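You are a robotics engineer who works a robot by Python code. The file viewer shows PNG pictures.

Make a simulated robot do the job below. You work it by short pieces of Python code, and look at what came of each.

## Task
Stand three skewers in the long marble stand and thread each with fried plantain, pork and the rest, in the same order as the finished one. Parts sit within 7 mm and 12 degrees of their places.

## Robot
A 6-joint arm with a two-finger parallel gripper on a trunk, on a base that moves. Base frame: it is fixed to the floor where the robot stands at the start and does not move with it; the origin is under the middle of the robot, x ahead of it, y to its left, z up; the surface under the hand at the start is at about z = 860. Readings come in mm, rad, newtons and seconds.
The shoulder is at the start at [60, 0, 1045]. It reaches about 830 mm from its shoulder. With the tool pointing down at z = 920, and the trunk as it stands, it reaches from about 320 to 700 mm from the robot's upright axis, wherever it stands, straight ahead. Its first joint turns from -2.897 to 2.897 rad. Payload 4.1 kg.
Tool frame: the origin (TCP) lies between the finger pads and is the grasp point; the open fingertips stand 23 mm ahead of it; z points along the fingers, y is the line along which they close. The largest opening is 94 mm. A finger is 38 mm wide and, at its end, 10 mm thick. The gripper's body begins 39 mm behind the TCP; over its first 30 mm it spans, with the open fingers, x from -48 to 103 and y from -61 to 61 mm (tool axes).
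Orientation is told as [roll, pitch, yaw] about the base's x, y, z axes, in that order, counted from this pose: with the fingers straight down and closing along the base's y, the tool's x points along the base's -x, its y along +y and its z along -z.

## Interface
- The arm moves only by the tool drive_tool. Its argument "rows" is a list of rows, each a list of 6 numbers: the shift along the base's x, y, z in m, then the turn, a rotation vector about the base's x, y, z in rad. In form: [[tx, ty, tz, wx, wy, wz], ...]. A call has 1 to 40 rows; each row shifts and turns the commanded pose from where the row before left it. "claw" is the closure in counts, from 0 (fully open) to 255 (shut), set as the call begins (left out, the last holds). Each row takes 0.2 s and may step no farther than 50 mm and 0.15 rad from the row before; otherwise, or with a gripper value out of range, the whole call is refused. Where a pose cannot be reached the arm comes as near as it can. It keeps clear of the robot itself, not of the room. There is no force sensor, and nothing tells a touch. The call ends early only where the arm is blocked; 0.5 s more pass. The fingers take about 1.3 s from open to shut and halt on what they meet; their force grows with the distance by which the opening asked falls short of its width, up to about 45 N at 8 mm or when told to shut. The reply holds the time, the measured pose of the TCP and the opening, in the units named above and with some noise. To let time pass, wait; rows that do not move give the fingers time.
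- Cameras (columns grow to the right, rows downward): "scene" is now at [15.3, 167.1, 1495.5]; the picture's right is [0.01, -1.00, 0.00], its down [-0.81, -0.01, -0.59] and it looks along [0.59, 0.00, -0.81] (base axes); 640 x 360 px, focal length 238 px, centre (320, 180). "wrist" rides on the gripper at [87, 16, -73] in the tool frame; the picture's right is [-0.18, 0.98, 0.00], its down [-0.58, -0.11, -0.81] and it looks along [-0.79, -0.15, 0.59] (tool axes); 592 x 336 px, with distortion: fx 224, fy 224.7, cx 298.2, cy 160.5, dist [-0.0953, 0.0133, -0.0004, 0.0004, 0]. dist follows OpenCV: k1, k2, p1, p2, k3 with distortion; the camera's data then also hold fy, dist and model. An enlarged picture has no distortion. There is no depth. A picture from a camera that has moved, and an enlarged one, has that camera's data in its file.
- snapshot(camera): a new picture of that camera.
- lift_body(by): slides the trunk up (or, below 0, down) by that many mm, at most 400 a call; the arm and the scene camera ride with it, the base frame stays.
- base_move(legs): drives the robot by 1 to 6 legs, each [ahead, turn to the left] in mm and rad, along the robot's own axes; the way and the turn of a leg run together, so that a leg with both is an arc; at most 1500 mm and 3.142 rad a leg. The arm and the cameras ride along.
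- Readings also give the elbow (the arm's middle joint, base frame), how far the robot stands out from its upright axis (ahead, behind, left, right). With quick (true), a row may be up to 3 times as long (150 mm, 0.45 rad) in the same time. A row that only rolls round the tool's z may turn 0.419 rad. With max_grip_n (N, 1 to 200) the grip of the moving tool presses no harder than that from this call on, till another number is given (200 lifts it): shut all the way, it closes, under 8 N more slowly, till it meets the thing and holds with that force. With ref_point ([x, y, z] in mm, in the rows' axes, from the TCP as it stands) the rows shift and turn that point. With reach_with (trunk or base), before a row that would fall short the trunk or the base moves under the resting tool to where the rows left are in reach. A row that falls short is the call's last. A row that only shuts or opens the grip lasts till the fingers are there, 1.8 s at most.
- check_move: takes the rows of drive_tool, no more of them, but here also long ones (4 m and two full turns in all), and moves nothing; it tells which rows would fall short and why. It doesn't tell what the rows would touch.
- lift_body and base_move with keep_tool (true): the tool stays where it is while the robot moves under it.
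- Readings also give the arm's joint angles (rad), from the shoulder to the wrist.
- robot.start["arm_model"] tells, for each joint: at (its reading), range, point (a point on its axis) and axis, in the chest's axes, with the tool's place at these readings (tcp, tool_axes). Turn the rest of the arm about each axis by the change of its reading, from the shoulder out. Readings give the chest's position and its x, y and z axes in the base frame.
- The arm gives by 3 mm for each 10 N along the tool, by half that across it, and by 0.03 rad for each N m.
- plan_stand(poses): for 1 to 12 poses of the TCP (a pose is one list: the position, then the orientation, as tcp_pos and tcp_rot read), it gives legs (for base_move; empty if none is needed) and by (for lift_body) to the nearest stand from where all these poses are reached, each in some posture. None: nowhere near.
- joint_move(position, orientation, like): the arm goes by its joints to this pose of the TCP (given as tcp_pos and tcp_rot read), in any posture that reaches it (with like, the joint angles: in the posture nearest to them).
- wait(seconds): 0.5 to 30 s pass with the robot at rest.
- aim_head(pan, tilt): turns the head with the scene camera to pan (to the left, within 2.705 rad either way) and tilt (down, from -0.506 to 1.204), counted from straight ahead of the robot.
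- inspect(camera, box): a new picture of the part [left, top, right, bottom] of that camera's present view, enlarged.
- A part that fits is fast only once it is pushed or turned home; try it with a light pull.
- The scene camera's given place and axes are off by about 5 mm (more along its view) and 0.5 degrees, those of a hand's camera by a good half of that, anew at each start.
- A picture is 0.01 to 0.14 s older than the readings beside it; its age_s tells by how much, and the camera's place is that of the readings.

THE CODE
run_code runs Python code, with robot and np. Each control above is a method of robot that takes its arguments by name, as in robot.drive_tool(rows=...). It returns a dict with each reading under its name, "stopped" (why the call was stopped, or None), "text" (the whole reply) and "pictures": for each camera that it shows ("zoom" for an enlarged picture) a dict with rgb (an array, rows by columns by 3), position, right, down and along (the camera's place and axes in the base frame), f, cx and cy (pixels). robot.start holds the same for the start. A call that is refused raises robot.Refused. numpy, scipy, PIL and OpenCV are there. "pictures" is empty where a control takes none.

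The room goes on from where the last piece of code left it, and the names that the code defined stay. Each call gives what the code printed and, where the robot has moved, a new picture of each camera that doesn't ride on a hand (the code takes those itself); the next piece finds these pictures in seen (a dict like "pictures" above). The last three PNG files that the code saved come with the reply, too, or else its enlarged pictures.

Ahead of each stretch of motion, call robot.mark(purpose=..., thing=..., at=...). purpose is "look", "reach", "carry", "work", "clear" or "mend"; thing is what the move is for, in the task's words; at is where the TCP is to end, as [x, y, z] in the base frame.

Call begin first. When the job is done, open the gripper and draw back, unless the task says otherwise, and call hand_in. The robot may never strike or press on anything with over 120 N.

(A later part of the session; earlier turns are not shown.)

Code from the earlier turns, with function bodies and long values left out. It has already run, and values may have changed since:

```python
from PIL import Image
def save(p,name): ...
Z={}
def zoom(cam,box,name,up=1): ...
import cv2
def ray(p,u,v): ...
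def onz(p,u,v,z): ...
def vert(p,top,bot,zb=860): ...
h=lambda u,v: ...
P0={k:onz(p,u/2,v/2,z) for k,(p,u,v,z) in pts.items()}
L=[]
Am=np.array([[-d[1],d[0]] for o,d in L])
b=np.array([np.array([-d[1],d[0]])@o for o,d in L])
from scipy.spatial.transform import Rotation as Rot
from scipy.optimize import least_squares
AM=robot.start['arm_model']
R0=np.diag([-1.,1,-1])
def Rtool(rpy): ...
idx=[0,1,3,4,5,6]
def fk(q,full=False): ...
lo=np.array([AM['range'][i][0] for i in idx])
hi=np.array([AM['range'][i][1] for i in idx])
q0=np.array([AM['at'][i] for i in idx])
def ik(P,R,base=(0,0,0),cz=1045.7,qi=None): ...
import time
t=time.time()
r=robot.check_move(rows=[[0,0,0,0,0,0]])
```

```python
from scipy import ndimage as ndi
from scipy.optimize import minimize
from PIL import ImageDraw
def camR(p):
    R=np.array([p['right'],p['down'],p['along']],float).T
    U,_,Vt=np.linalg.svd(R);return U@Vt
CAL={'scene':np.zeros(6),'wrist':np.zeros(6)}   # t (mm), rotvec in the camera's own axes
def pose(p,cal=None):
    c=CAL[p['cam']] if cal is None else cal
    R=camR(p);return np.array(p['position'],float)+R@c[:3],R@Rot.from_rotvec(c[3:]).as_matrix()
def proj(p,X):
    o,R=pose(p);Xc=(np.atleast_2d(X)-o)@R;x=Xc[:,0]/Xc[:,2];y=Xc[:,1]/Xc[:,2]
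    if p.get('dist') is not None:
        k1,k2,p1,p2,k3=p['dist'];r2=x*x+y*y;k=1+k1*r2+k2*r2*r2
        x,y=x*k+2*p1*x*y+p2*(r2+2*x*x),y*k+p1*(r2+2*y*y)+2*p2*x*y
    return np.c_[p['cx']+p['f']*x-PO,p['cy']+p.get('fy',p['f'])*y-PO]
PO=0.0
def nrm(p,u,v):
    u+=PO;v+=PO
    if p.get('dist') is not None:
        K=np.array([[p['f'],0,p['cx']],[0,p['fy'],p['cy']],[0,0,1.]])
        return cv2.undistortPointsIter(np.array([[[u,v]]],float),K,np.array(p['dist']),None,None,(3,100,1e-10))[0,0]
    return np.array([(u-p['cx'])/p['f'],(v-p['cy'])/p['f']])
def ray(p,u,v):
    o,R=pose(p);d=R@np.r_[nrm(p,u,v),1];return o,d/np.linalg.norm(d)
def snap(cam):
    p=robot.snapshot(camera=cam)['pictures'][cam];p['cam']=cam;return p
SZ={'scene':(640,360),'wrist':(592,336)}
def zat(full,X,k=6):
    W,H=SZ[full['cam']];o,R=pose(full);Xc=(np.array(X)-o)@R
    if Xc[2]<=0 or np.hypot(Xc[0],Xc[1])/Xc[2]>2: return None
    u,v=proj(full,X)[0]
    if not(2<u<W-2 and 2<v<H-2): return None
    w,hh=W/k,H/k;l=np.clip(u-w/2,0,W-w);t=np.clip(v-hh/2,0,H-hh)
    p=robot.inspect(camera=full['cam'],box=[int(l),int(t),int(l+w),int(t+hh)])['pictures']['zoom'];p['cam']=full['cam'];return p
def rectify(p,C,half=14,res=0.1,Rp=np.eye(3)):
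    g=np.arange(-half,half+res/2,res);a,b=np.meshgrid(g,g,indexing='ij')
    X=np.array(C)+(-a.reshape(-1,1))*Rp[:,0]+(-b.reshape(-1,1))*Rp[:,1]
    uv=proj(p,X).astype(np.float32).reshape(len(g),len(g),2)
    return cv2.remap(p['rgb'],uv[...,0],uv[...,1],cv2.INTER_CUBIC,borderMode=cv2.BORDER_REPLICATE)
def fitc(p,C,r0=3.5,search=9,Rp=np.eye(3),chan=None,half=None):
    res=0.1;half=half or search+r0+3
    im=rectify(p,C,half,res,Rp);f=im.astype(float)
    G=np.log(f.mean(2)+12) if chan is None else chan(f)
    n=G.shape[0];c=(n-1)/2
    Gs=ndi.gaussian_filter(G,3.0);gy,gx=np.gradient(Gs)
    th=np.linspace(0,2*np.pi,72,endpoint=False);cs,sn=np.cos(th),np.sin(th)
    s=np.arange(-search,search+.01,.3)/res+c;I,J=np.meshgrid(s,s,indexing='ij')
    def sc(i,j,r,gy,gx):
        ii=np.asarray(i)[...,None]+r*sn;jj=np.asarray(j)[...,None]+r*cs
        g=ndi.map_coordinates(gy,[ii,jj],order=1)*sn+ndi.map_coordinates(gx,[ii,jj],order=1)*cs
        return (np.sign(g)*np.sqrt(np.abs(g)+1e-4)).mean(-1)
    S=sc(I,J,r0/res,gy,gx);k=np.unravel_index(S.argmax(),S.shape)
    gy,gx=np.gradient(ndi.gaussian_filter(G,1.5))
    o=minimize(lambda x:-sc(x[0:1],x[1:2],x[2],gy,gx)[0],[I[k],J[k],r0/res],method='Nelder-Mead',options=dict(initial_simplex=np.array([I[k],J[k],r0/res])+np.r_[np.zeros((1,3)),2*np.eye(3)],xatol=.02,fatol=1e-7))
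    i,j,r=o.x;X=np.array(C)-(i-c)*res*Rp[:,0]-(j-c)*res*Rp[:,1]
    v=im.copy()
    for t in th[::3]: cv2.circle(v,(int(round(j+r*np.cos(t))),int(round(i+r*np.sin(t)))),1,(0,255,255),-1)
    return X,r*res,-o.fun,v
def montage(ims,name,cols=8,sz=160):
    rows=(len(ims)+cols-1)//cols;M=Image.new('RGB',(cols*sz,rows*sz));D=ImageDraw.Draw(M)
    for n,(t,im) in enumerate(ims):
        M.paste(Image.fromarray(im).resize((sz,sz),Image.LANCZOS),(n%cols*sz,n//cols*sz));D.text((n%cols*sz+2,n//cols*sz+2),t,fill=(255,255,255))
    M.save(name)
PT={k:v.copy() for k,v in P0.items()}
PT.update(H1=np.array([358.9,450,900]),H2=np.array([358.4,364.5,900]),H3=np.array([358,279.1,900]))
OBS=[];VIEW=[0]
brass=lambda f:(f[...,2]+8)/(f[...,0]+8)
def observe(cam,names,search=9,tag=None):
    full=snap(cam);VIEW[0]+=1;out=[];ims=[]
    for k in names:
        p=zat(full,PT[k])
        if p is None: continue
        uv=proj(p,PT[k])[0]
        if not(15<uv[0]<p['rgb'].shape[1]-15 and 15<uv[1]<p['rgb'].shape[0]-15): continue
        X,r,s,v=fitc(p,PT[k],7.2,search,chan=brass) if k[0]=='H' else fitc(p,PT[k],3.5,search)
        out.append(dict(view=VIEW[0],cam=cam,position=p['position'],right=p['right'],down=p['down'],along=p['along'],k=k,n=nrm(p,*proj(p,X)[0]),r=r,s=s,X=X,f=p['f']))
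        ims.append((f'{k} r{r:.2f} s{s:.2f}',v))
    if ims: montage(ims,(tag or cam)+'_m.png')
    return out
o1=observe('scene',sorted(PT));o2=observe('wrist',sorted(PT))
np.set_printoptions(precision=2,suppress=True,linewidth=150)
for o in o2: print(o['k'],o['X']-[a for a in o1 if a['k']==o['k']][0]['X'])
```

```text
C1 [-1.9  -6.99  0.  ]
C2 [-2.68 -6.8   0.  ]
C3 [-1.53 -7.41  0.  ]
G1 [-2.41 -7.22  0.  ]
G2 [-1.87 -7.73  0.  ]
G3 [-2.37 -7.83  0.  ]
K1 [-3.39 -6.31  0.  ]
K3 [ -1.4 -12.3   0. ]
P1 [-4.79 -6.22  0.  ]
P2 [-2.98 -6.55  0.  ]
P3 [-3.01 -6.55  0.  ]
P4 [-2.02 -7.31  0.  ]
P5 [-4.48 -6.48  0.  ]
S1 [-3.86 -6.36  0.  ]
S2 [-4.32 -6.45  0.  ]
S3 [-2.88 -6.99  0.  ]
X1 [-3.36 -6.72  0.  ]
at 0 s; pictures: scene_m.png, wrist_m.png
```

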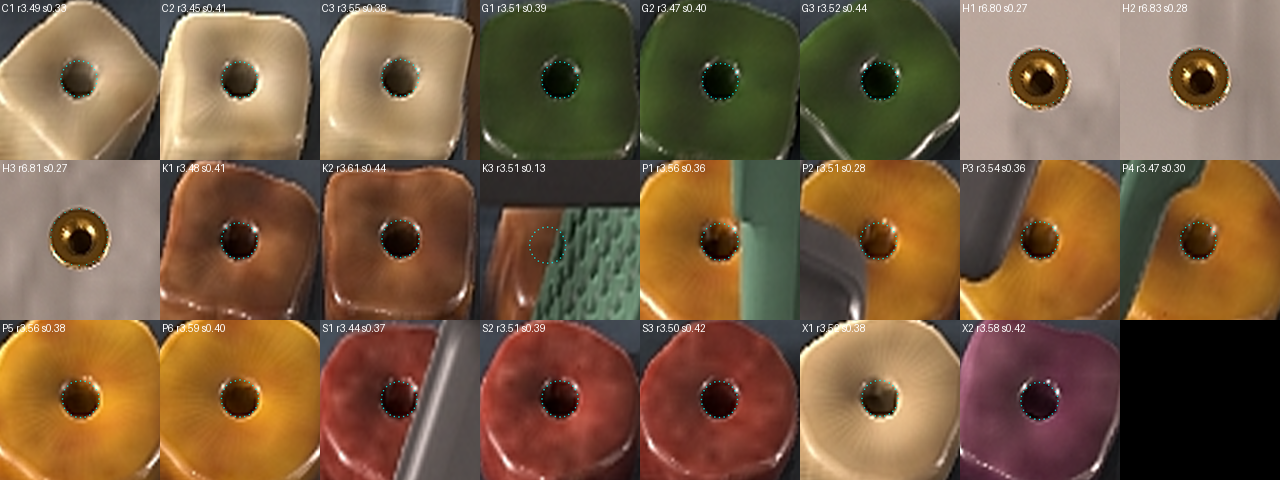

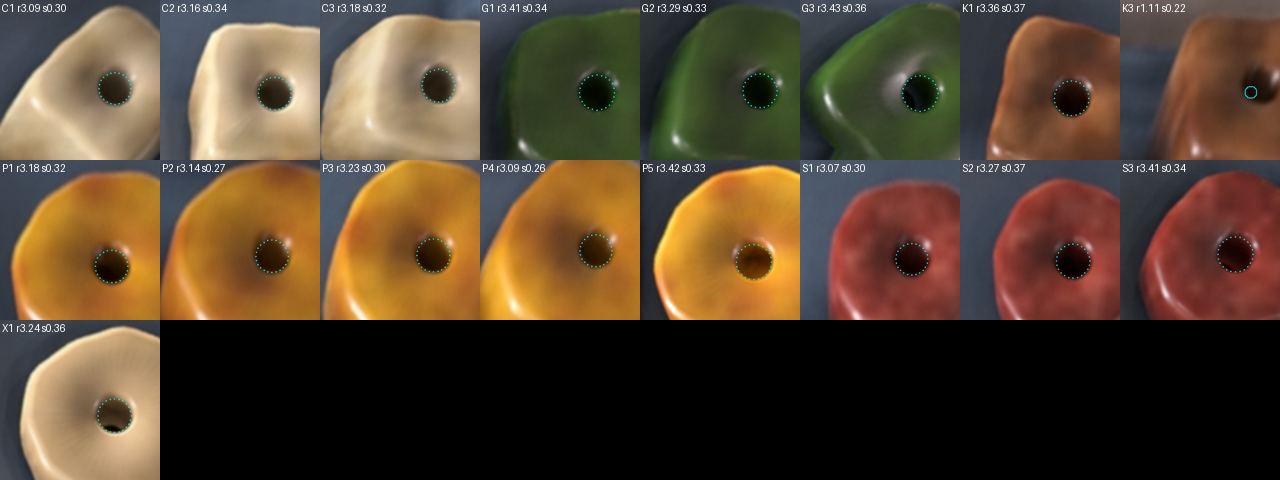

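```python
OBS+=[o for o in o1+o2 if o['k']!='K3' and not(o['cam']=='scene' and o['k'] in('P1','S1','P2'))]
PT['K3']=np.array([653.,-29,888])
o3=observe('wrist',['K3']);OBS+=o3;print(o3[0]['X'],o3[0]['r'])
for p in Z.values(): p['cam']='wrist' if p['rgb'].shape[1]==592 else 'scene'
def fitline(p,A,B,dia=5.5,search=8,n=24,draw=None):
    """silhouette mid-line of a rod near the 3D segment A-B; gives normalised points, widths in mm"""
    f=ndi.gaussian_filter(p['rgb'].astype(float),(0.7,0.7,0));H,W=f.shape[:2];o,R=pose(p)
    A=np.array(A,float);B=np.array(B,float);ax=(B-A)/np.linalg.norm(B-A)
    ts=np.linspace(0,1,n);s=np.arange(-search-dia,search+dia,.05);rows=[];keep=[]
    for t in ts:
        C=A+t*(B-A);e=np.cross(ax,C-o);e/=np.linalg.norm(e)
        if ((C-o)@R)[2]<10: continue
        uv0=proj(p,C)[0]
        if not(8<uv0[0]<W-8 and 8<uv0[1]<H-8): continue
        pr=0
        for da in(-.6,0,.6):
            uv=proj(p,C+da*ax+s[:,None]*e);pr=pr+np.array([ndi.map_coordinates(f[...,c],[uv[:,1],uv[:,0]],order=3,mode='nearest') for c in range(3)]).T/3
        rows.append(pr);keep.append((t,C,e))
    if len(rows)<5: return None
    rows=np.array(rows);g=np.linalg.norm(np.gradient(rows,axis=1),axis=2);g=g/(np.percentile(g,99,axis=1)[:,None]+1e-6);g=np.minimum(g,1.2)**.7
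    tt=np.array([k[0] for k in keep]);tt=(tt-tt[0])/(tt[-1]-tt[0]);ii=np.arange(len(tt))
    yel=(rows[...,1]-rows[...,2])/(rows.sum(2)+30)
    def sc(a,b,w):
        m=np.asarray(a)[...,None]*(1-tt)+np.asarray(b)[...,None]*tt;I=np.broadcast_to(ii,m.shape)
        at=lambda M,x:ndi.map_coordinates(M,[I,(x-s[0])/.05],order=1,mode='nearest')
        return (at(g,m-w/2)+at(g,m+w/2)).mean(-1),(at(yel,m)-.5*at(yel,m-w)-.5*at(yel,m+w)).mean(-1)
    a,b=np.meshgrid(np.arange(-search,search,.15),np.arange(-search,search,.15));S,Y=sc(a,b,dia);k=(S+4*Y).argmax()
    x0=np.array([a.flat[k],b.flat[k],dia]);x=minimize(lambda x:-sc(x[0:1],x[1:2],x[2])[0][0],x0,method='Nelder-Mead',options=dict(initial_simplex=x0+np.r_[np.zeros((1,3)),.2*np.eye(3)],xatol=.005)).x
    E=[keep[0][1]+x[0]*keep[0][2],keep[-1][1]+x[1]*keep[-1][2]]
    if draw is not None:
        for (t,C,e),u in zip(keep,tt):
            for sg in(-1,1):
                q=proj(p,C+e*(x[0]*(1-u)+x[1]*u+sg*x[2]/2))[0];sk=draw.shape[1]/W
                cv2.circle(draw,(int(round((q[0]+.5)*sk-.5)),int(round((q[1]+.5)*sk-.5))),1,(0,255,255),-1)
    return dict(cam=p['cam'],position=p['position'],right=p['right'],down=p['down'],along=p['along'],ns=[nrm(p,*proj(p,e_)[0]) for e_ in E],w=x[2],off=x[:2],s=sc(x[0:1],x[1:2],x[2])[0][0],f=p['f'])
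def big(p,k=2): return cv2.resize(p['rgb'],None,fx=k,fy=k,interpolation=cv2.INTER_CUBIC)
SK={'A':[np.array([643.4,713.6,900]),np.array([644.5,712.3,1033.5])],'B':[np.array([646.4,668.2,900]),np.array([650.6,662.8,1037.3])],'C':[np.array([649,622.5,900]),np.array([653,616.8,1037.7])]}
LOBS=[];p=Z['holder0'];d=big(p)
for k,(a,b) in SK.items():
    l=fitline(p,a+(b-a)*.2,a+(b-a)*.85,draw=d);l['k']=k;LOBS.append(l);print(k,l['w'],l['off'],l['s'])
save(d,'d.png')
def pobs(p,k,u,v,w=1): 
    return dict(view=-1,cam=p['cam'],position=p['position'],right=p['right'],down=p['down'],along=p['along'],k=k,n=nrm(p,u,v),f=p['f'],w=w)
hh=lambda u,v:((u+.5)/2-.5,(v+.5)/2-.5)
for k,q in zip('ABC',[(266,98),(450,73),(622,67)]): OBS.append(pobs(p,'t'+k,*hh(*q)));PT['t'+k]=SK[k][1].copy()
OBS.append(pobs(Z['model0'],'tM',*hh(601,40)));PT['tM']=np.array([637.3,368.5,1031.1])
W0=snap('wrist')
zoom('wrist',[365,65,465,121],'fR',2);zoom('wrist',[155,95,255,151],'fL',2)
```

```text
[651.22 -34.26 888.  ] 3.2263194467807206
A 5.148173274964014 [-0.03  0.17] 1.6571779124733148
B 5.073889348243476 [-0.94  0.02] 1.7023490887506767
C 5.016776447798929 [-1.    0.09] 1.8007366450109945
fR 1186.1 -357.6 543.4
fL 1237.0 831.4 382.7
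at 0 s; pictures: d.png, fR.png, fL.png
```

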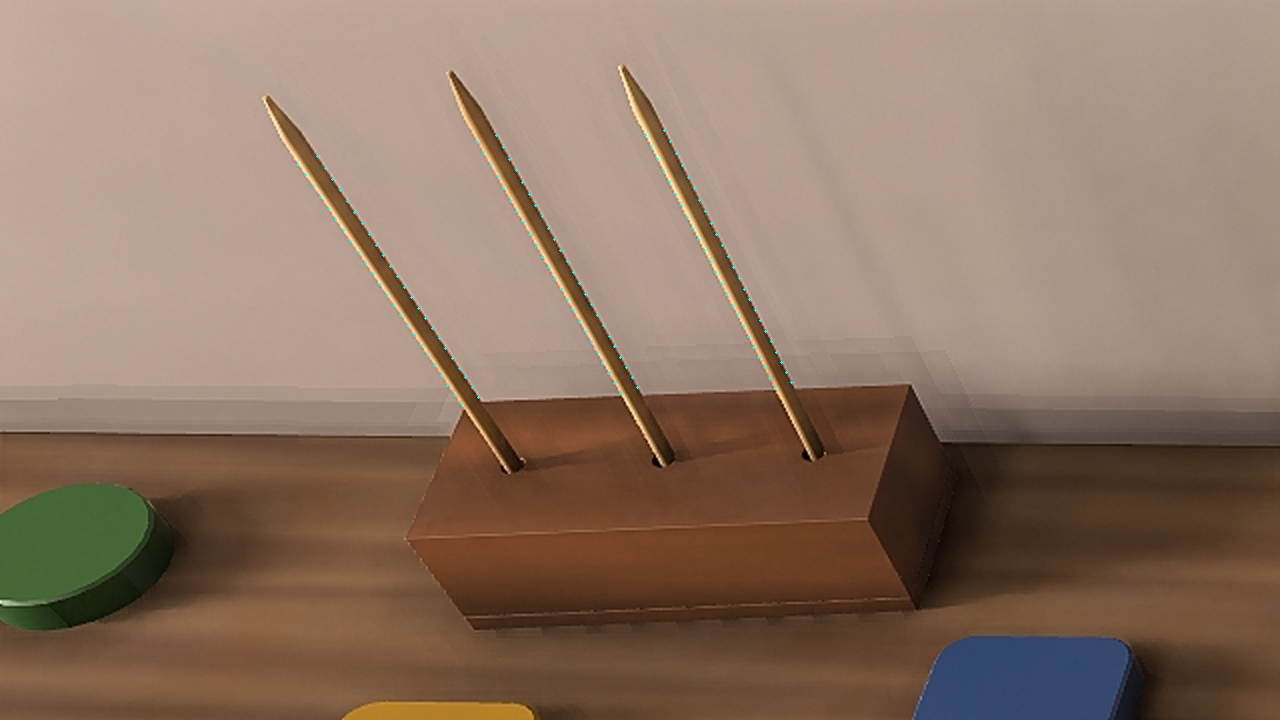

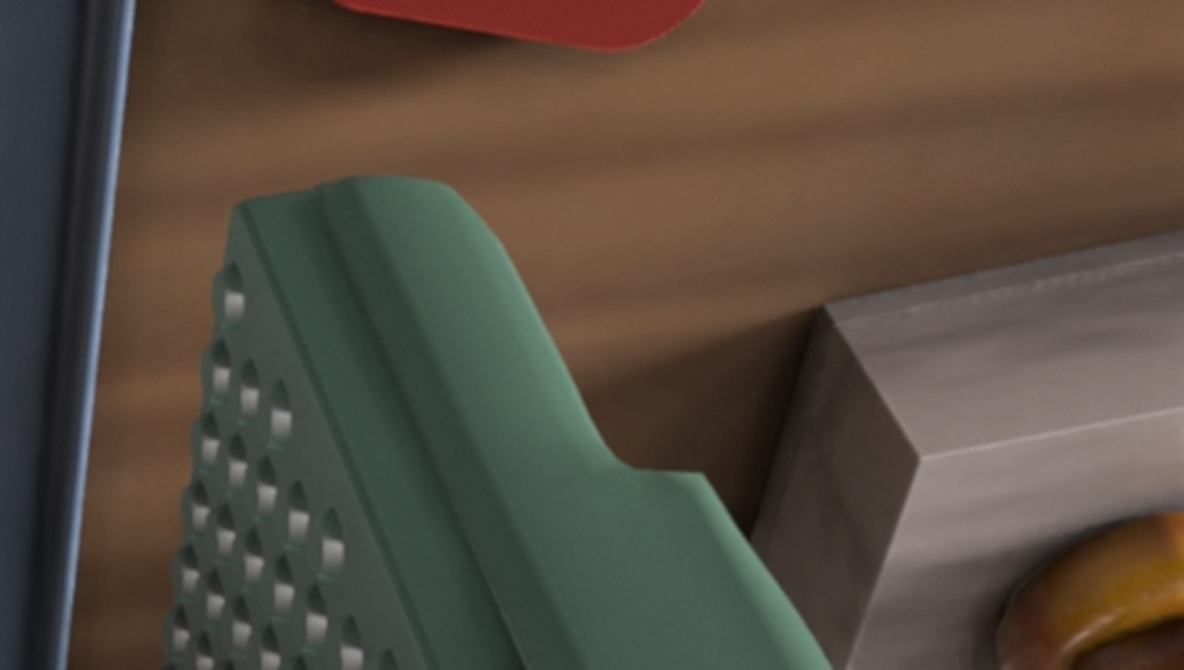

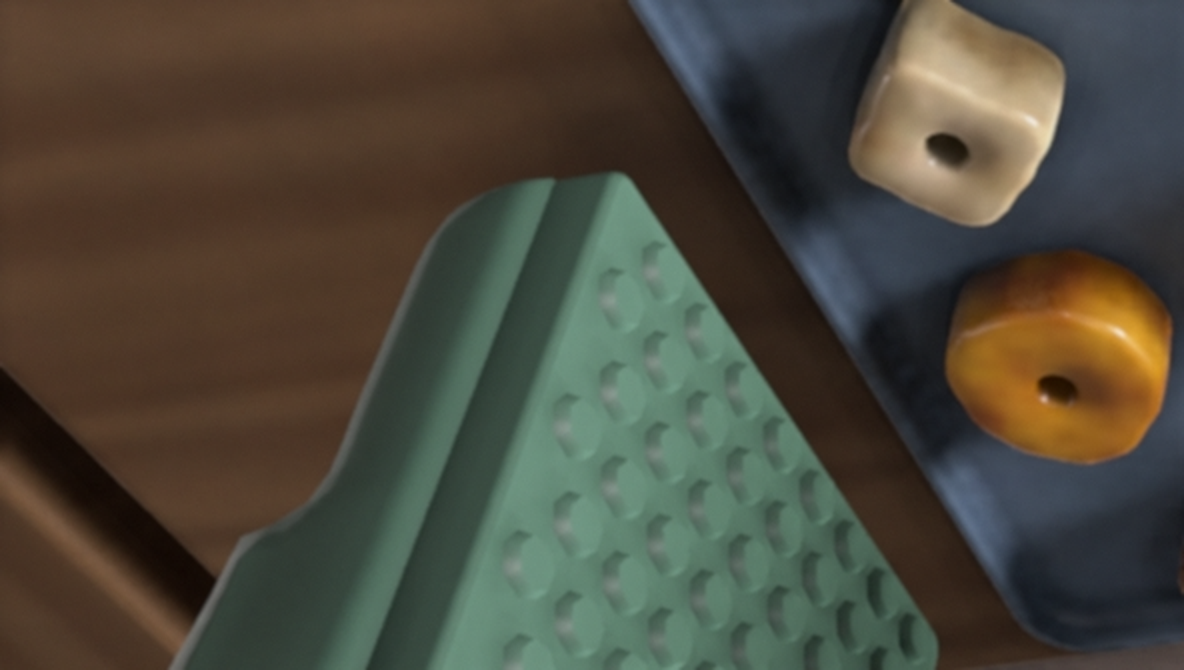

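```python
for k in('fR','fL'): Z[k]['cam']='wrist'
CPOS=np.array([86.6,15.8,-73.0]);CROT=R0.T@camR(W0)
def toolpose(p):
    R=camR(p)@CROT.T;return np.array(p['position'])-R@CPOS,R
def tool(): return toolpose(snap('wrist'))
def rayt(p,u,v):
    o,d=ray(p,u,v);P,R=toolpose(p);return R.T@(o-P),R.T@d
for k,q,y in[('fR',(239,203),47),('fL',(625,172),-47),('fL',(938,640),-47)]:
    o,d=rayt(Z[k],*hh(*q));print(o+d*(y-o[1])/d[1],o+d*(23-o[2])/d[2])
def RT(yaw,th=0,roll=0): return Rot.from_euler('xyz',[roll,-th,yaw],degrees=True).as_matrix()@R0
for cz in(1045,1100,1145):
    print(cz)
    for nm,P,R in[('A',[645,708,1005],RT(8,30)),('Aup',[645,708,1055],RT(8,30)),('H1',[358,445,1000],RT(90,30)),('H3',[358,274,1000],RT(90,30)),('H3t',[358,274,1000],RT(0)),('H3tilt',[358,274,1000],RT(-70,18)),('K3',[651,-34,890],RT(0,18)),('P4',[594,-54,888],RT(0)),('K2',[383,145,888],RT(0))]:
        q,e=ik(P,R,(30,280,0),cz);print('  ',nm,q,round(e,1))
```

```text
[15.8  47.   24.07] [16.57 46.66 23.  ]
[ 19.08 -47.    19.04] [ 16.18 -49.7   23.  ]
[-16.51 -47.    18.95] [-21.06 -49.77  23.  ]
1045
   A [-0.73  1.04  0.68 -0.34  1.    0.71] 0.0
   Aup [-0.73  1.05  0.51 -0.31  1.15  0.65] 0.0
   H1 [-0.28 -0.08  2.42  0.73  0.8  -1.81] 0.0
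   H3 [ 0.34 -0.07  2.4   0.57  1.07 -2.25] 0.0
   H3t [ 0.02 -0.17  2.42 -0.    0.9  -0.02] 0.0
   H3tilt [-0.18 -0.2   2.48 -0.41  0.86  1.67] 0.0
   K3 [ 0.56  0.99  1.07  0.22  0.82 -0.69] 0.0
   P4 [ 0.59  1.02  1.   -0.    1.13 -0.59] 0.0
   K2 [ 0.43  0.27  2.33 -0.    0.54 -0.43] 0.0
1100
   A [-0.73  1.08  0.78 -0.37  0.88  0.77] 0.0
   Aup [-0.73  1.04  0.7  -0.34  0.99  0.71] 0.0
   H1 [-0.28  0.07  2.47  0.9   0.66 -2.03] 0.0
   H3 [ 0.34  0.08  2.45  0.64  0.91 -2.39] 0.0
   H3t [ 0.02 -0.04  2.49 -0.    0.69 -0.02] 0.0
   H3tilt [-0.18 -0.05  2.54 -0.52  0.67  1.81] 0.0
   K3 [ 0.56  1.09  1.06  0.24  0.74 -0.71] 0.0
   P4 [ 0.59  1.11  0.99 -0.    1.04 -0.59] 0.0
   K2 [ 0.43  0.45  2.33 -0.    0.37 -0.43] 0.0
1145
   A [-0.73  1.13  0.8  -0.4   0.8   0.81] 0.0
   Aup [-0.73  1.07  0.77 -0.37  0.89  0.76] 0.0
   H1 [-0.28  0.21  2.48  1.1   0.57 -2.28] 0.0
   H3 [ 0.34  0.23  2.47  0.73  0.78 -2.52] 0.0
   H3t [ 0.02  0.11  2.52 -0.    0.52 -0.02] 0.0
   H3tilt [-0.18  0.1   2.57 -0.67  0.52  1.99] 0.4
   K3 [ 0.56  1.19  1.02  0.26  0.68 -0.74] 0.0
   P4 [ 0.59  1.21  0.95 -0.    0.98 -0.59] 0.0
   K2 [ 0.43  0.6   2.3  -0.    0.25 -0.43] 0.0
at 0 s; pictures: none, as the robot has not moved
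```

```python
robot.mark(purpose='reach',thing='skewers in their holder',at=[413,391,1124])
r=robot.base_move(legs=[[0,1.571],[270,0]]);print(r['text'])
```

```text
time_s: 6.0
tcp_pos: [-107.3, 653.6, 1125.1]
tcp_rot: [0.002, -0.001, 1.587]
finger_gap: 94.0
joint angles: [-0.283, -0.091, 0.0, 1.939, 0.0, 1.293, 0.283]
elbow: [-10.7, 332.5, 1362.6]
trunk travel left (down, up): [-475.0, 115.0]
robot x, y, heading: [-6.5, 266.2, 1.589]
stands out: [437.0, 259.0, 277.0, 268.0]
chest position: [-4.8, 266.9, 1044.7]
chest axes: [[-0.0179, 0.9998, -0.0004], [-0.9998, -0.0179, -0.0001], [-0.0001, 0.0004, 1.0]]
head pan, tilt: [0.009, 0.942]
at 6 s; pictures: scene
```

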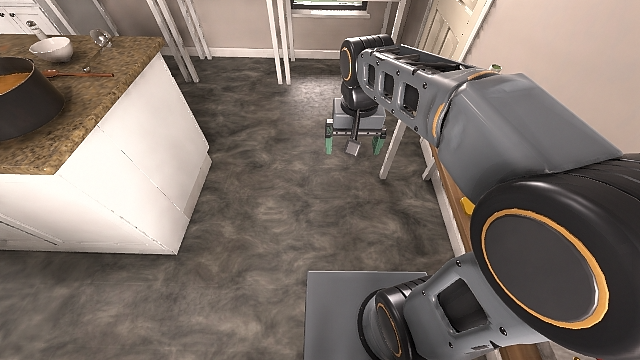

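```python
r=robot.base_move(legs=[[47,-1.589]]);print(r['text'])
print(tool())
```

```text
time_s: 10.2
tcp_pos: [410.8, 399.9, 1124.7]
tcp_rot: [-0.001, 0.0, 0.018]
finger_gap: 94.0
joint angles: [-0.284, -0.091, 0.0, 1.939, 0.0, 1.293, 0.284]
elbow: [89.1, 302.2, 1358.3]
trunk travel left (down, up): [-475.0, 115.0]
robot x, y, heading: [24.0, 295.0, 0.015]
stands out: [436.0, 255.0, 277.0, 268.0]
chest position: [23.9, 296.9, 1044.7]
chest axes: [[0.9998, 0.0177, 0.0005], [-0.0177, 0.9998, -0.0001], [-0.0005, 0.0001, 1.0]]
head pan, tilt: [0.009, 0.942]
(array([ 409.96,  399.38, 1124.92]), array([[-1.  , -0.02,  0.  ],
       [-0.02,  1.  , -0.  ],
       [-0.  , -0.  , -1.  ]]))
at 10 s; pictures: scene
```

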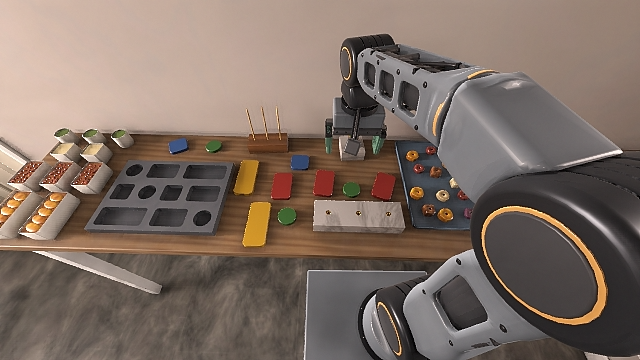

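```python
o1=observe('scene',[k for k in sorted(PT) if k[0]!='t'])
for o in o1: print(o['k'],o['X']-PT[o['k']],round(o['s'],2))
FS=snap('scene');p=zat(FS,[647,668,965]);Z['holder1']=p;d=big(p);tmp=[]
for k,(a,b) in SK.items():
    l=fitline(p,a+(b-a)*.2,a+(b-a)*.85,5.0,draw=d);l['k']=k;tmp.append(l);print(k,l['w'],l['off'],l['s'])
save(d,'d.png')
FW=snap('wrist');save(big(FW),'w.png')
```

```text
C1 [-4.78  9.17  0.  ] 0.02
C2 [9.07 9.04 0.  ] 0.06
C3 [8.09 1.51 0.  ] 0.04
G1 [-1.57  1.58  0.  ] 0.02
G2 [-4.68 -8.5   0.  ] 0.07
G3 [3.37 1.46 0.  ] 0.12
H1 [-1.56 -0.76  0.  ] 0.28
H2 [-1.5  -0.03  0.  ] 0.27
H3 [-1.43  0.81  0.  ] 0.27
K1 [-2.91  2.71  0.  ] 0.38
K2 [-1.91  2.12  0.  ] 0.43
K3 [-5.76  2.48  0.  ] 0.02
P1 [-3.46  2.06  0.  ] 0.36
P2 [-9.    0.92  0.  ] 0.02
P3 [-1.22 -7.5   0.  ] 0.02
P4 [ 9.18 -7.87  0.  ] 0.02
P5 [-2.22  1.86  0.  ] 0.38
P6 [-1.72  2.65  0.  ] 0.39
S1 [-3.25  2.49  0.  ] 0.35
S2 [-2.56  2.04  0.  ] 0.38
S3 [-2.42  3.39  0.  ] 0.31
X1 [-1.89  3.11  0.  ] 0.37
X2 [-2.15  3.22  0.  ] 0.19
A 5.1277926424770435 [-2.73 -3.79] 1.829215689210496
B 5.049396244635043 [-2.64 -1.87] 1.77527327658706
C 5.025134781262933 [-2.4  -1.38] 1.923650706352709
at 10 s; pictures: scene_m.png, d.png, w.png
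```

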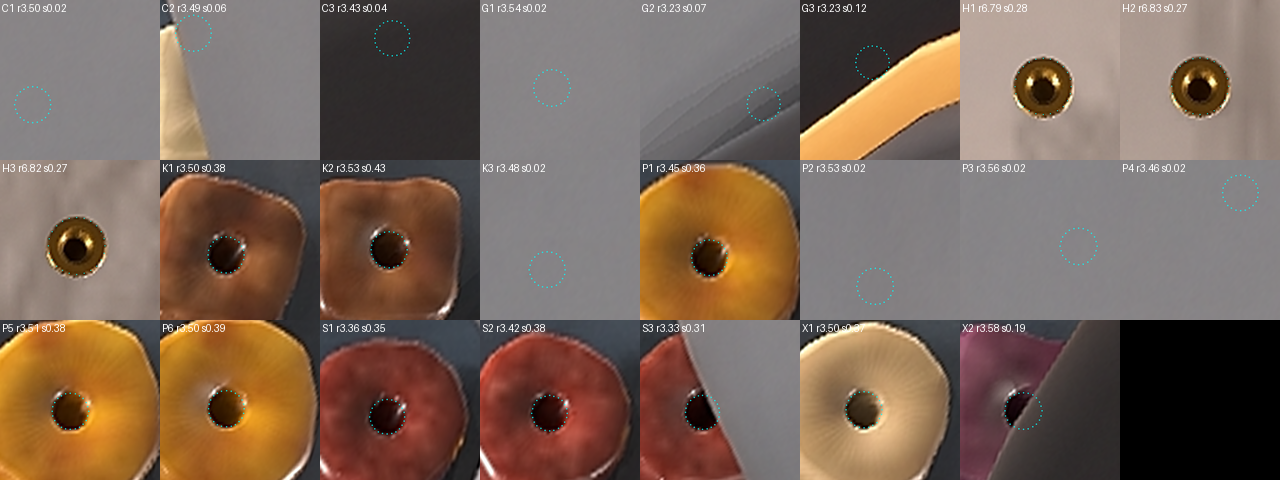

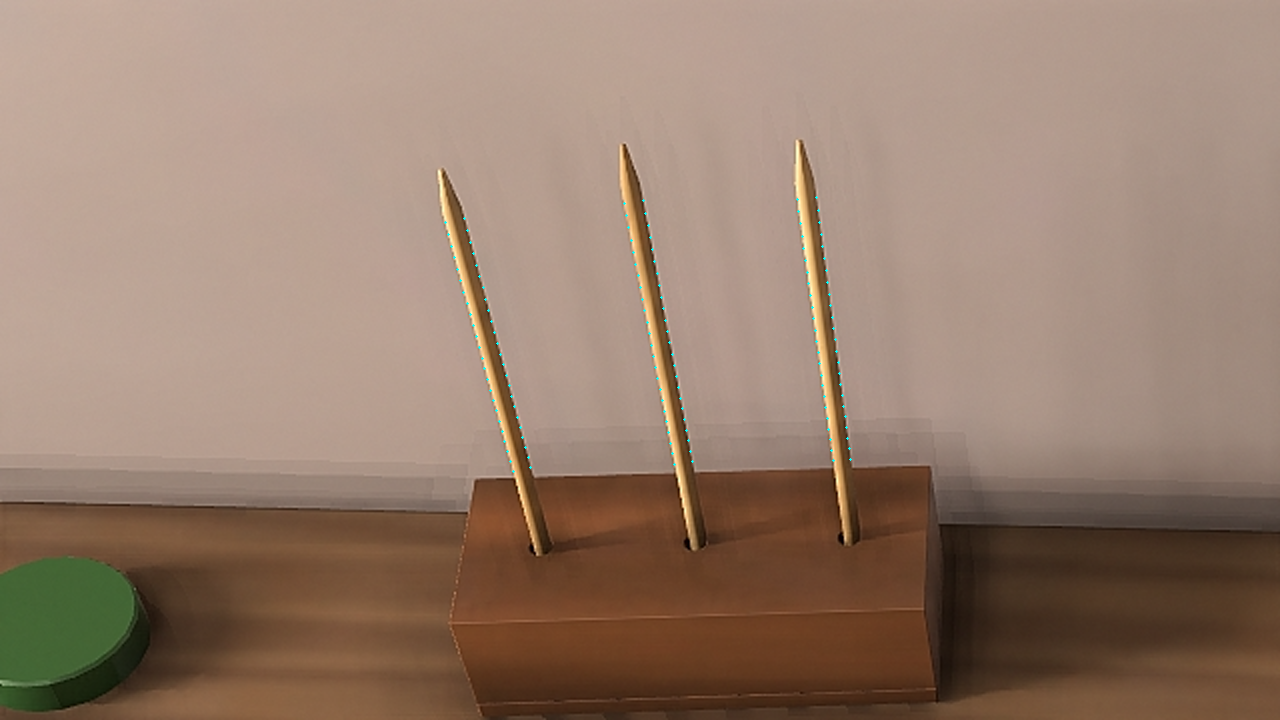

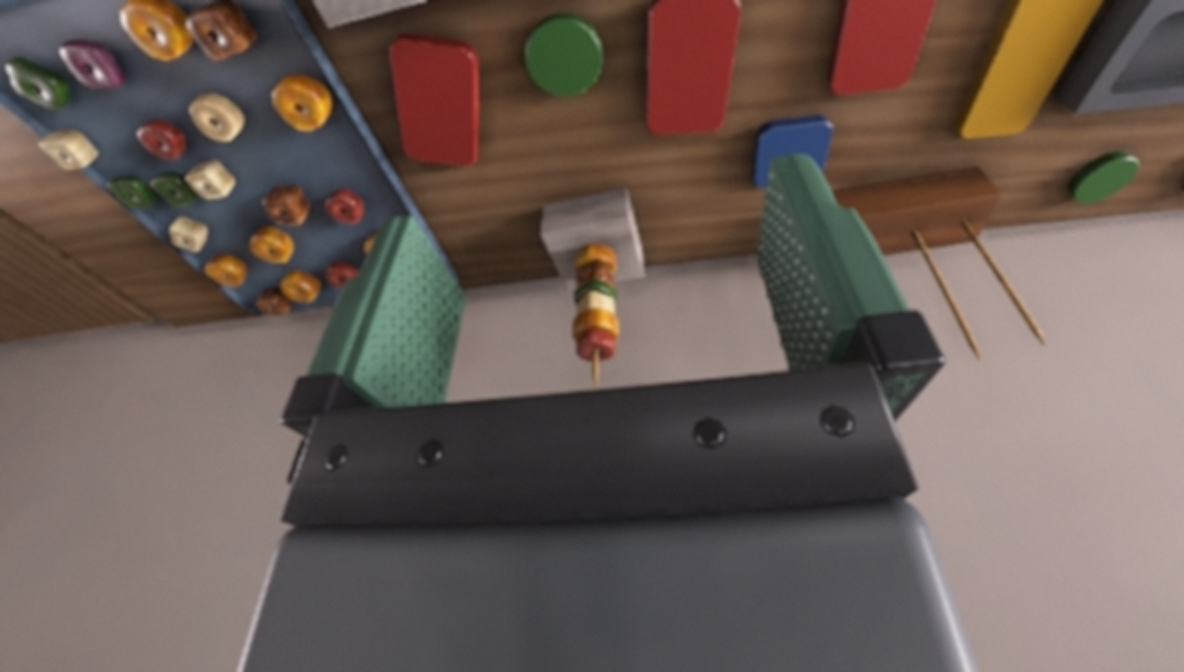

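```python
OBS+=[o for o in o1 if o['s']>.25 and o['k']!='S3'];LOBS+=tmp
for k,q in zip('ABC',[(441,170),(622,145),(799,141)]): OBS.append(pobs(Z['holder1'],'t'+k,*hh(*q)))
o2=observe('wrist',[k for k in sorted(PT) if k[0] not in 'tH'],search=11)
for o in o2: print(o['k'],o['X']-PT[o['k']],round(o['s'],2))
p=zat(FW,[645,685,965],4);Z['holder1w']=p;d=big(p);tmp=[]
for k in 'AB':
    a,b=SK[k];l=fitline(p,a+(b-a)*.25,a+(b-a)*.85,5.0,search=12,draw=d);l['k']=k;tmp.append(l);print(k,l['w'],l['off'],l['s'])
save(d,'d.png')
p=zat(FW,[635,366,965],3.2);Z['model1w']=p;save(big(p),'e.png')
```

```text
C1 [-0.23 -6.89  0.  ] 0.18
C2 [-1.65 -6.05  0.  ] 0.24
C3 [-0.17 -8.23  0.  ] 0.21
G1 [-1.55 -9.37  0.  ] 0.23
G2 [ -1.37 -10.17   0.  ] 0.22
G3 [ -2.08 -10.11   0.  ] 0.27
K1 [-2.79 -7.21  0.  ] 0.29
K2 [-3.4  -7.14  0.  ] 0.34
K3 [-0.21 -7.41  0.  ] 0.14
P1 [-7.29  1.1   0.  ] 0.13
P2 [-1.78 -7.54  0.  ] 0.19
P3 [-1.96 -7.79  0.  ] 0.21
P4 [-0.45 -9.02  0.  ] 0.16
P5 [-3.55 -6.65  0.  ] 0.3
P6 [-2.72 -7.21  0.  ] 0.3
S1 [-2.59 -7.09  0.  ] 0.23
S2 [-3.1  -6.77  0.  ] 0.3
S3 [-2.09 -8.38  0.  ] 0.27
X1 [-2.38 -6.59  0.  ] 0.28
X2 [-2.7  -8.89  0.  ] 0.3
A 5.29896431853244 [0.17 1.05] 1.5534224356166
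B 5.197762921314302 [-2.15 -0.54] 1.613556558095306
at 10 s; pictures: wrist_m.png, d.png, e.png
```

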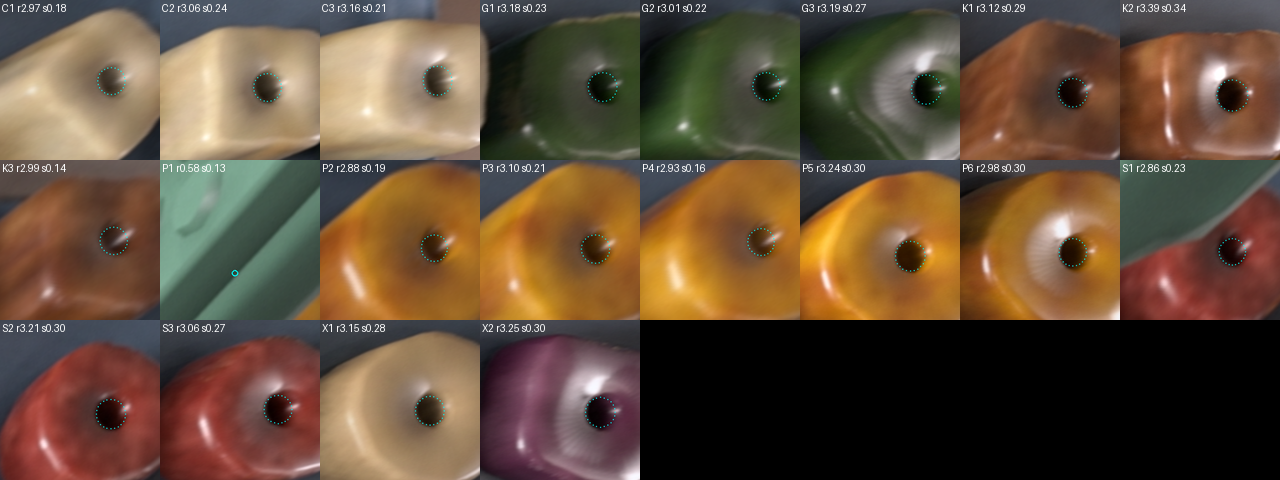

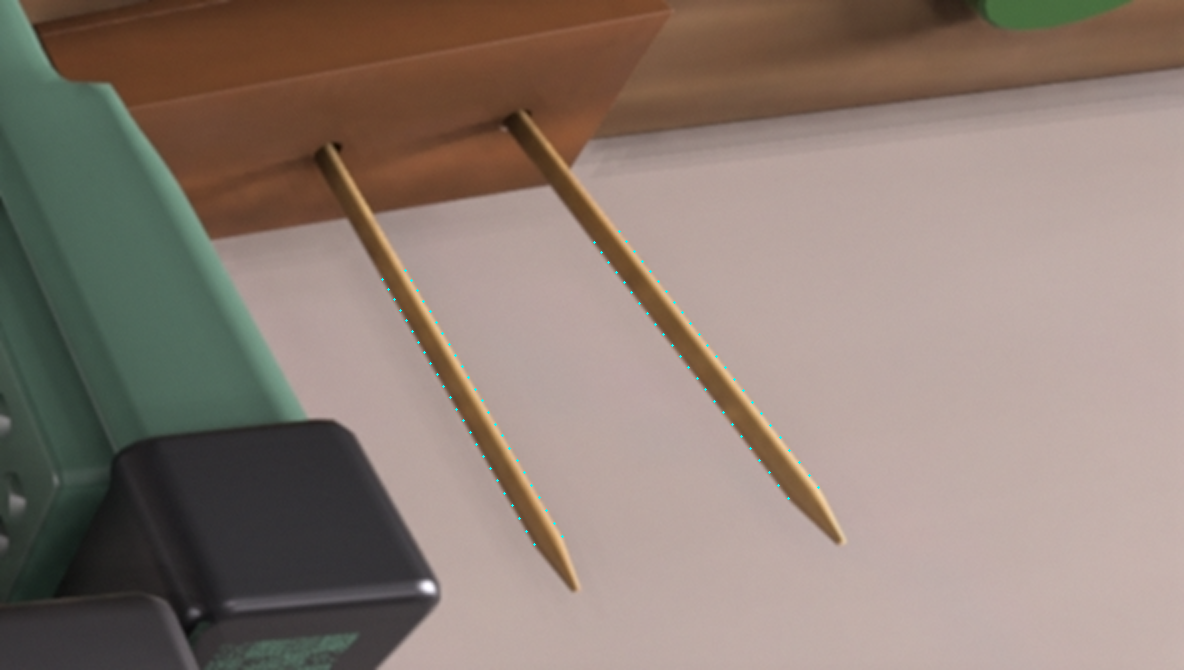

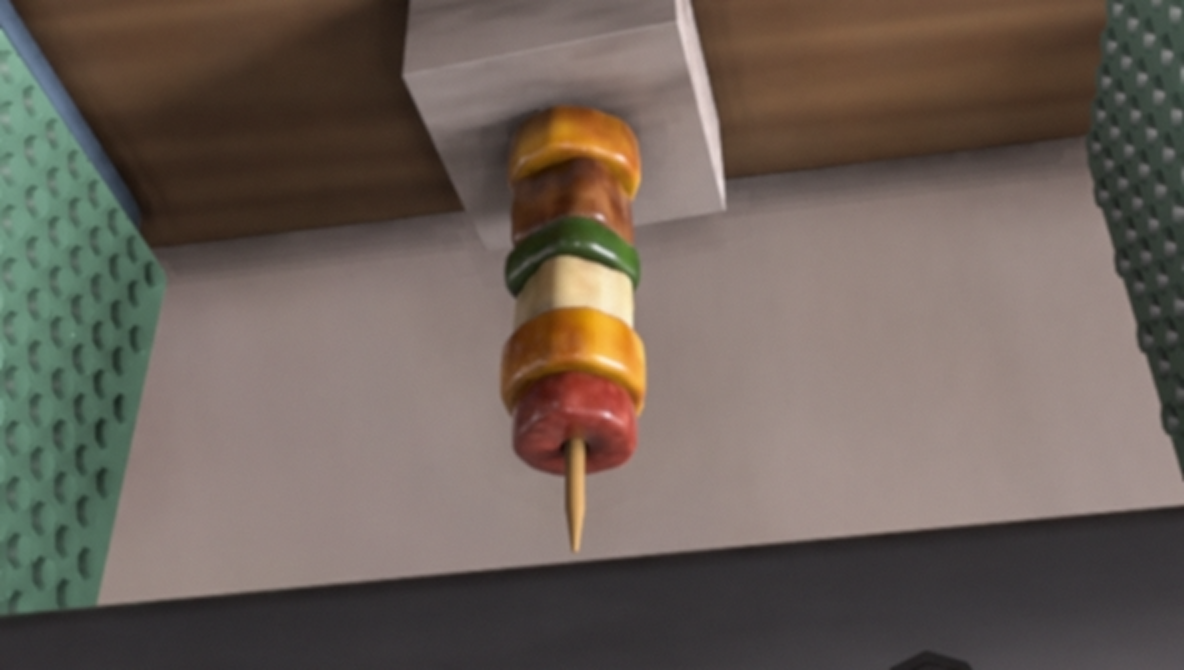

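```python
for o in o2: o['w']=min(1,(o['s']/.33)**2)*.7
OBS+=[o for o in o2 if o['k']!='P1'];LOBS+=tmp
for k,q in zip('AB',[(843,543),(576,590)]): OBS.append(pobs(Z['holder1w'],'t'+k,*hh(*q)))
OBS.append(pobs(Z['model1w'],'tM',*hh(575.5,551)))
# finger corners, tool frame (sx*a, sy*(gap/2+dy), zf)
FOBS=[]
for k,q,sx,sy in[('fR',(239,203),1,1),('fL',(625,172),1,-1),('fL',(938,640),-1,-1)]:
    o=pobs(Z[k],'f',*hh(*q));o.update(sx=sx,sy=sy,gap=94.,T=toolpose(Z[k]));FOBS.append(o)
for k in 'ABC': PT['b'+k]=SK[k][0].copy()
def bundle(verbose=True):
    ks=sorted(PT);ix={k:i for i,k in enumerate(ks)};X0=np.array([PT[k] for k in ks])
    def pack(L): return np.array([camR(o) for o in L]),np.array([o['position'] for o in L],float),np.array([o['cam']=='wrist' for o in L]).astype(int)
    Ro,Po,Co=pack(OBS);No=np.array([o['n'] for o in OBS]);Io=np.array([ix[o['k']] for o in OBS]);Wo=np.array([o.get('w',1) for o in OBS])
    Rl,Pl,Cl=pack(LOBS);Rf,Pf,Cf=pack(FOBS)
    def tocam(X,R,P,C,cal):
        Y=np.einsum('nij,ni->nj',R,X-P)-cal[C,:3];D=Rot.from_rotvec(cal[:,3:]).as_matrix();return np.einsum('nij,ni->nj',D[C],Y)
    def res(x,split=False):
        cal=x[:12].reshape(2,6)*[1,1,1,1e-3,1e-3,1e-3];fg=x[12:15];X=x[15:].reshape(-1,3)
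        Y=tocam(X[Io],Ro,Po,Co,cal);e=(Y[:,:2]-No*Y[:,2:])/np.sqrt(1+(No**2).sum(1))[:,None]
        r1=e*Wo[:,None]/np.hypot(.12,.0003*np.linalg.norm(Y,axis=1))[:,None]
        a=tocam(X[[ix['b'+l['k']] for l in LOBS]],Rl,Pl,Cl,cal);b=tocam(X[[ix['t'+l['k']] for l in LOBS]],Rl,Pl,Cl,cal)
        nn=np.array([np.cross(np.r_[l['ns'][0],1],np.r_[l['ns'][1],1]) for l in LOBS]);nn/=np.linalg.norm(nn,axis=1)[:,None]
        el=np.c_[((a*.8+b*.2)*nn).sum(1),((a*.15+b*.85)*nn).sum(1)]
        F=np.array([o['T'][0]+o['T'][1]@[o['sx']*fg[0],o['sy']*(o['gap']/2+fg[1]),fg[2]] for o in FOBS]);Y=tocam(F,Rf,Pf,Cf,cal);Nf=np.array([o['n'] for o in FOBS]);ef=(Y[:,:2]-Nf*Y[:,2:])
        pr=np.r_[x[:3]/4,x[3:6]/7,x[6:9]/2.2,x[9:12]/4,(fg-[18.3,.5,22.3])/[.7,.6,.7],[(X[ix[k],2]-X0[ix[k],2])*10 for k in ks if k[0]=='b'],((X-X0)/50).ravel()]
        if split: return e,el,ef
        return np.r_[r1.ravel(),el.ravel()/.2,ef.ravel()/.3,pr]
    x0=np.r_[(np.array([CAL['scene'],CAL['wrist']])*[1,1,1,1e3,1e3,1e3]).ravel(),18.3,.5,22.3,X0.ravel()]
    s=least_squares(res,x0,loss='soft_l1',f_scale=2);x=s.x;sd=np.sqrt(np.diag(np.linalg.inv(s.jac.T@s.jac)))
    CAL['scene']=x[:6]*[1,1,1,1e-3,1e-3,1e-3];CAL['wrist']=x[6:12]*[1,1,1,1e-3,1e-3,1e-3]
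    for k in ks: PT[k]=x[15:].reshape(-1,3)[ix[k]].copy()
    e,el,ef=res(x,True);en=np.linalg.norm(e,axis=1)
    print('cal',x[:12],'\nsd ',sd[:12],'fg',x[12:15]);print('rms',np.sqrt((en**2).mean()),'worst',[(OBS[i]['k'],OBS[i]['view'],round(en[i],2)) for i in np.argsort(-en)[:6]],'lines',np.abs(el).max(),'fing',np.abs(ef).max())
    if verbose:
        for k in ks:
            if verbose is True or k[0] in verbose: print(k,PT[k],sd[15:].reshape(-1,3)[ix[k]])
bundle()
```

```text
cal [-0.25  2.23 -2.74 -3.34  5.94 -6.41  0.57 -1.04 -0.09  1.46  2.37  3.95] 
sd  [0.67 1.94 1.3  3.25 0.94 0.31 0.24 0.69 1.25 3.17 1.15 0.59] fg [18.23  0.33 22.24]
rms 0.11863059826587698 worst [('P4', 5, np.float64(0.59)), ('C1', 5, np.float64(0.38)), ('S1', 5, np.float64(0.25)), ('tB', -1, np.float64(0.24)), ('K1', 5, np.float64(0.17)), ('P3', 5, np.float64(0.17))] lines 0.094581614201104 fing 0.037162887047543336
C1 [536.66 -47.72 882.7 ] [1.51 0.68 1.76]
C2 [485.46  33.86 882.44] [1.25 0.41 1.41]
C3 [426.3  -72.55 882.61] [1.21 0.55 1.4 ]
G1 [487.52 -14.95 874.62] [1.29 0.47 1.47]
G2 [480.04 -63.55 874.56] [1.3  0.56 1.49]
G3 [377.99 -39.45 874.39] [1.18 0.44 1.31]
H1 [352.24 444.77 899.77] [1.18 0.41 1.37]
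H2 [352.47 359.79 899.53] [1.17 0.4  1.34]
H3 [352.69 274.82 899.55] [1.17 0.4  1.34]
K1 [525.55  88.43 886.57] [1.19 0.4  1.27]
K2 [380.67 146.6  886.5 ] [1.15 0.41 1.19]
K3 [650.23 -32.16 886.48] [3.   1.22 2.84]
P1 [598.75 149.97 880.26] [1.28 0.47 1.4 ]
P2 [634.65  16.67 880.19] [1.81 0.6  1.9 ]
P3 [569.89  31.7  880.4 ] [1.48 0.47 1.65]
P4 [591.97 -51.57 880.89] [1.84 0.81 2.04]
P5 [442.49 167.12 880.45] [1.15 0.4  1.16]
P6 [368.59  99.38 880.07] [1.17 0.42 1.22]
S1 [628.88  76.46 876.48] [1.31 0.49 1.46]
S2 [542.66 138.68 876.35] [1.19 0.43 1.26]
S3 [441.57  21.25 876.36] [1.21 0.4  1.34]
X1 [436.83  87.11 877.47] [1.17 0.38 1.22]
X2 [376.43  21.43 874.56] [1.21 0.45 1.28]
bA [631.14 704.45 900.  ] [1.38 0.63 0.1 ]
bB [636.41 659.79 900.  ] [1.42 0.59 0.1 ]
bC [639.98 614.92 900.  ] [1.47 0.56 0.1 ]
tA [ 628.38  700.92 1035.32] [1.1  0.47 1.36]
tB [ 640.49  656.91 1035.02] [1.12 0.46 1.37]
tC [ 643.73  611.91 1035.31] [1.21 0.46 1.45]
tM [ 623.76  363.26 1034.56] [1.17 0.37 1.36]
at 10 s; pictures: none, as the robot has not moved
```

```python
for q in[(100,505),(1200,529)]: print('wall',onz(Z['holder1'],*hh(*q),859.6))
print('wall',onz(Z['model1w'],*hh(300,232),859.6),onz(Z['w1'],*hh(1100,372),859.6))
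from scipy.spatial.transform import Slerp
def cl(gap): return int(round(255*(1-gap/94)))
def path(wps,start,v=42,w=.13,blend=40,vend=None):
    """rows through the waypoints with rounded corners and eased ends"""
    Ps=[np.array(start[0],float)]+[np.array(a[0],float) for a in wps];Rs=Rot.from_matrix([start[1]]+[a[1] for a in wps])
    L=np.array([max(np.linalg.norm(Ps[i+1]-Ps[i]),(Rs[i+1]*Rs[i].inv()).magnitude()*v/w,1e-3) for i in range(len(wps))]);S=np.r_[0,np.cumsum(L)]
    sl=Slerp(S,Rs);Ps=np.array(Ps);lin=lambda s:np.array([np.interp(s,S,Ps[:,c]) for c in range(3)])
    def at(s):
        for i in range(1,len(S)-1):
            b=min(blend,L[i-1]*.45,L[i]*.45)
            if abs(s-S[i])<b:
                u=(s-S[i]+b)/(2*b);P=(1-u)**2*lin(S[i]-b)+2*u*(1-u)*Ps[i]+u*u*lin(S[i]+b)
                r=Rs[i];Rr=Rot.from_rotvec((1-u)**2*(sl(S[i]-b)*r.inv()).as_rotvec()+u*u*(sl(S[i]+b)*r.inv()).as_rotvec())*r
                return P,Rr
        return lin(s),sl(min(s,S[-1]))
    n=1
    while True:
        sp=np.minimum(1,np.minimum((np.arange(n)+1)*.4,(n-np.arange(n))*(.3 if vend is None else vend)))
        if sp.sum()*v>=S[-1]: break
        n+=1
    ss=np.r_[0,np.cumsum(sp)/sp.sum()*S[-1]];T=[at(s) for s in ss]
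    return [list(map(float,np.r_[(b[0]-a[0])/1000,(b[1]*a[1].inv()).as_rotvec()])) for a,b in zip(T,T[1:])]
LAST={}
def drive(rows,**kw):
    r=robot.drive_tool(rows=rows,**kw);LAST['r']=r
    if r['stopped']: print('STOPPED',r['stopped'],r['text'])
    return r
def go(wps,claw=None,check=True,start=None,grip=None,**kw):
    rows=path(wps,start or tool(),**kw)
    if check:
        c=robot.check_move(rows=rows)['text']
        if 'every row is in reach' not in c: raise RuntimeError(c)
    a={} if claw is None else dict(claw=claw)
    if grip: a['max_grip_n']=grip
    r=drive(rows,**a);P,R=tool()
    print(f"t={r['time_s']} rows={len(rows)} at",P,'err',P-wps[-1][0],np.degrees(Rot.from_matrix(R@wps[-1][1].T).as_rotvec()),'gap',r['finger_gap'],'chest z',r['chest position'][2])
    return P,R
def skgrasp(k,yaw=6,th=30,down=30):
    ax=PT['t'+k]-PT['b'+k];ax/=np.linalg.norm(ax)
    Ra=Rot.align_vectors([ax],[[0,0,1]])[0].as_matrix()
    return PT['t'+k]-down*ax,Ra@RT(yaw,th),ax
G,RG,ax=skgrasp('C');pre=G-RG[:,2]*65
robot.mark(purpose='reach',thing='skewer',at=G.round(1).tolist())
go([(pre-RG[:,2]*45,RG),(pre,RG)],claw=cl(28));print(LAST['r']['text'])
FW=snap('wrist');save(big(FW),'w.png')
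```

```text
wall [685.72 863.72 859.6 ]
wall [687.61 515.82 859.6 ]
wall [688.35 250.55 859.6 ] [687.95  86.59 859.6 ]
t=12.5 rows=10 at [ 612.67  608.89 1062.86] err [0.52 0.97 0.46] [-0.15  0.17 -0.09] gap 27.8 chest z 1044.8
time_s: 12.5
tcp_pos: [613.1, 609.2, 1061.9]
tcp_rot: [0.025, -0.495, 0.089]
finger_gap: 27.8
joint angles: [-0.572, 0.588, 0.0, 1.285, -0.281, 0.833, 0.637]
elbow: [252.0, 409.9, 1286.1]
joints allow a turn about the tool's z of: [2.269, -3.665]
trunk travel left (down, up): [-475.0, 115.0]
robot x, y, heading: [24.0, 295.0, 0.015]
stands out: [623.0, 255.0, 348.0, 268.0]
chest position: [23.9, 296.7, 1044.8]
chest axes: [[0.9998, 0.0178, -0.0001], [-0.0178, 0.9998, -0.0001], [0.0001, 0.0001, 1.0]]
head pan, tilt: [0.009, 0.942]
at 12 s; pictures: scene, w.png
```

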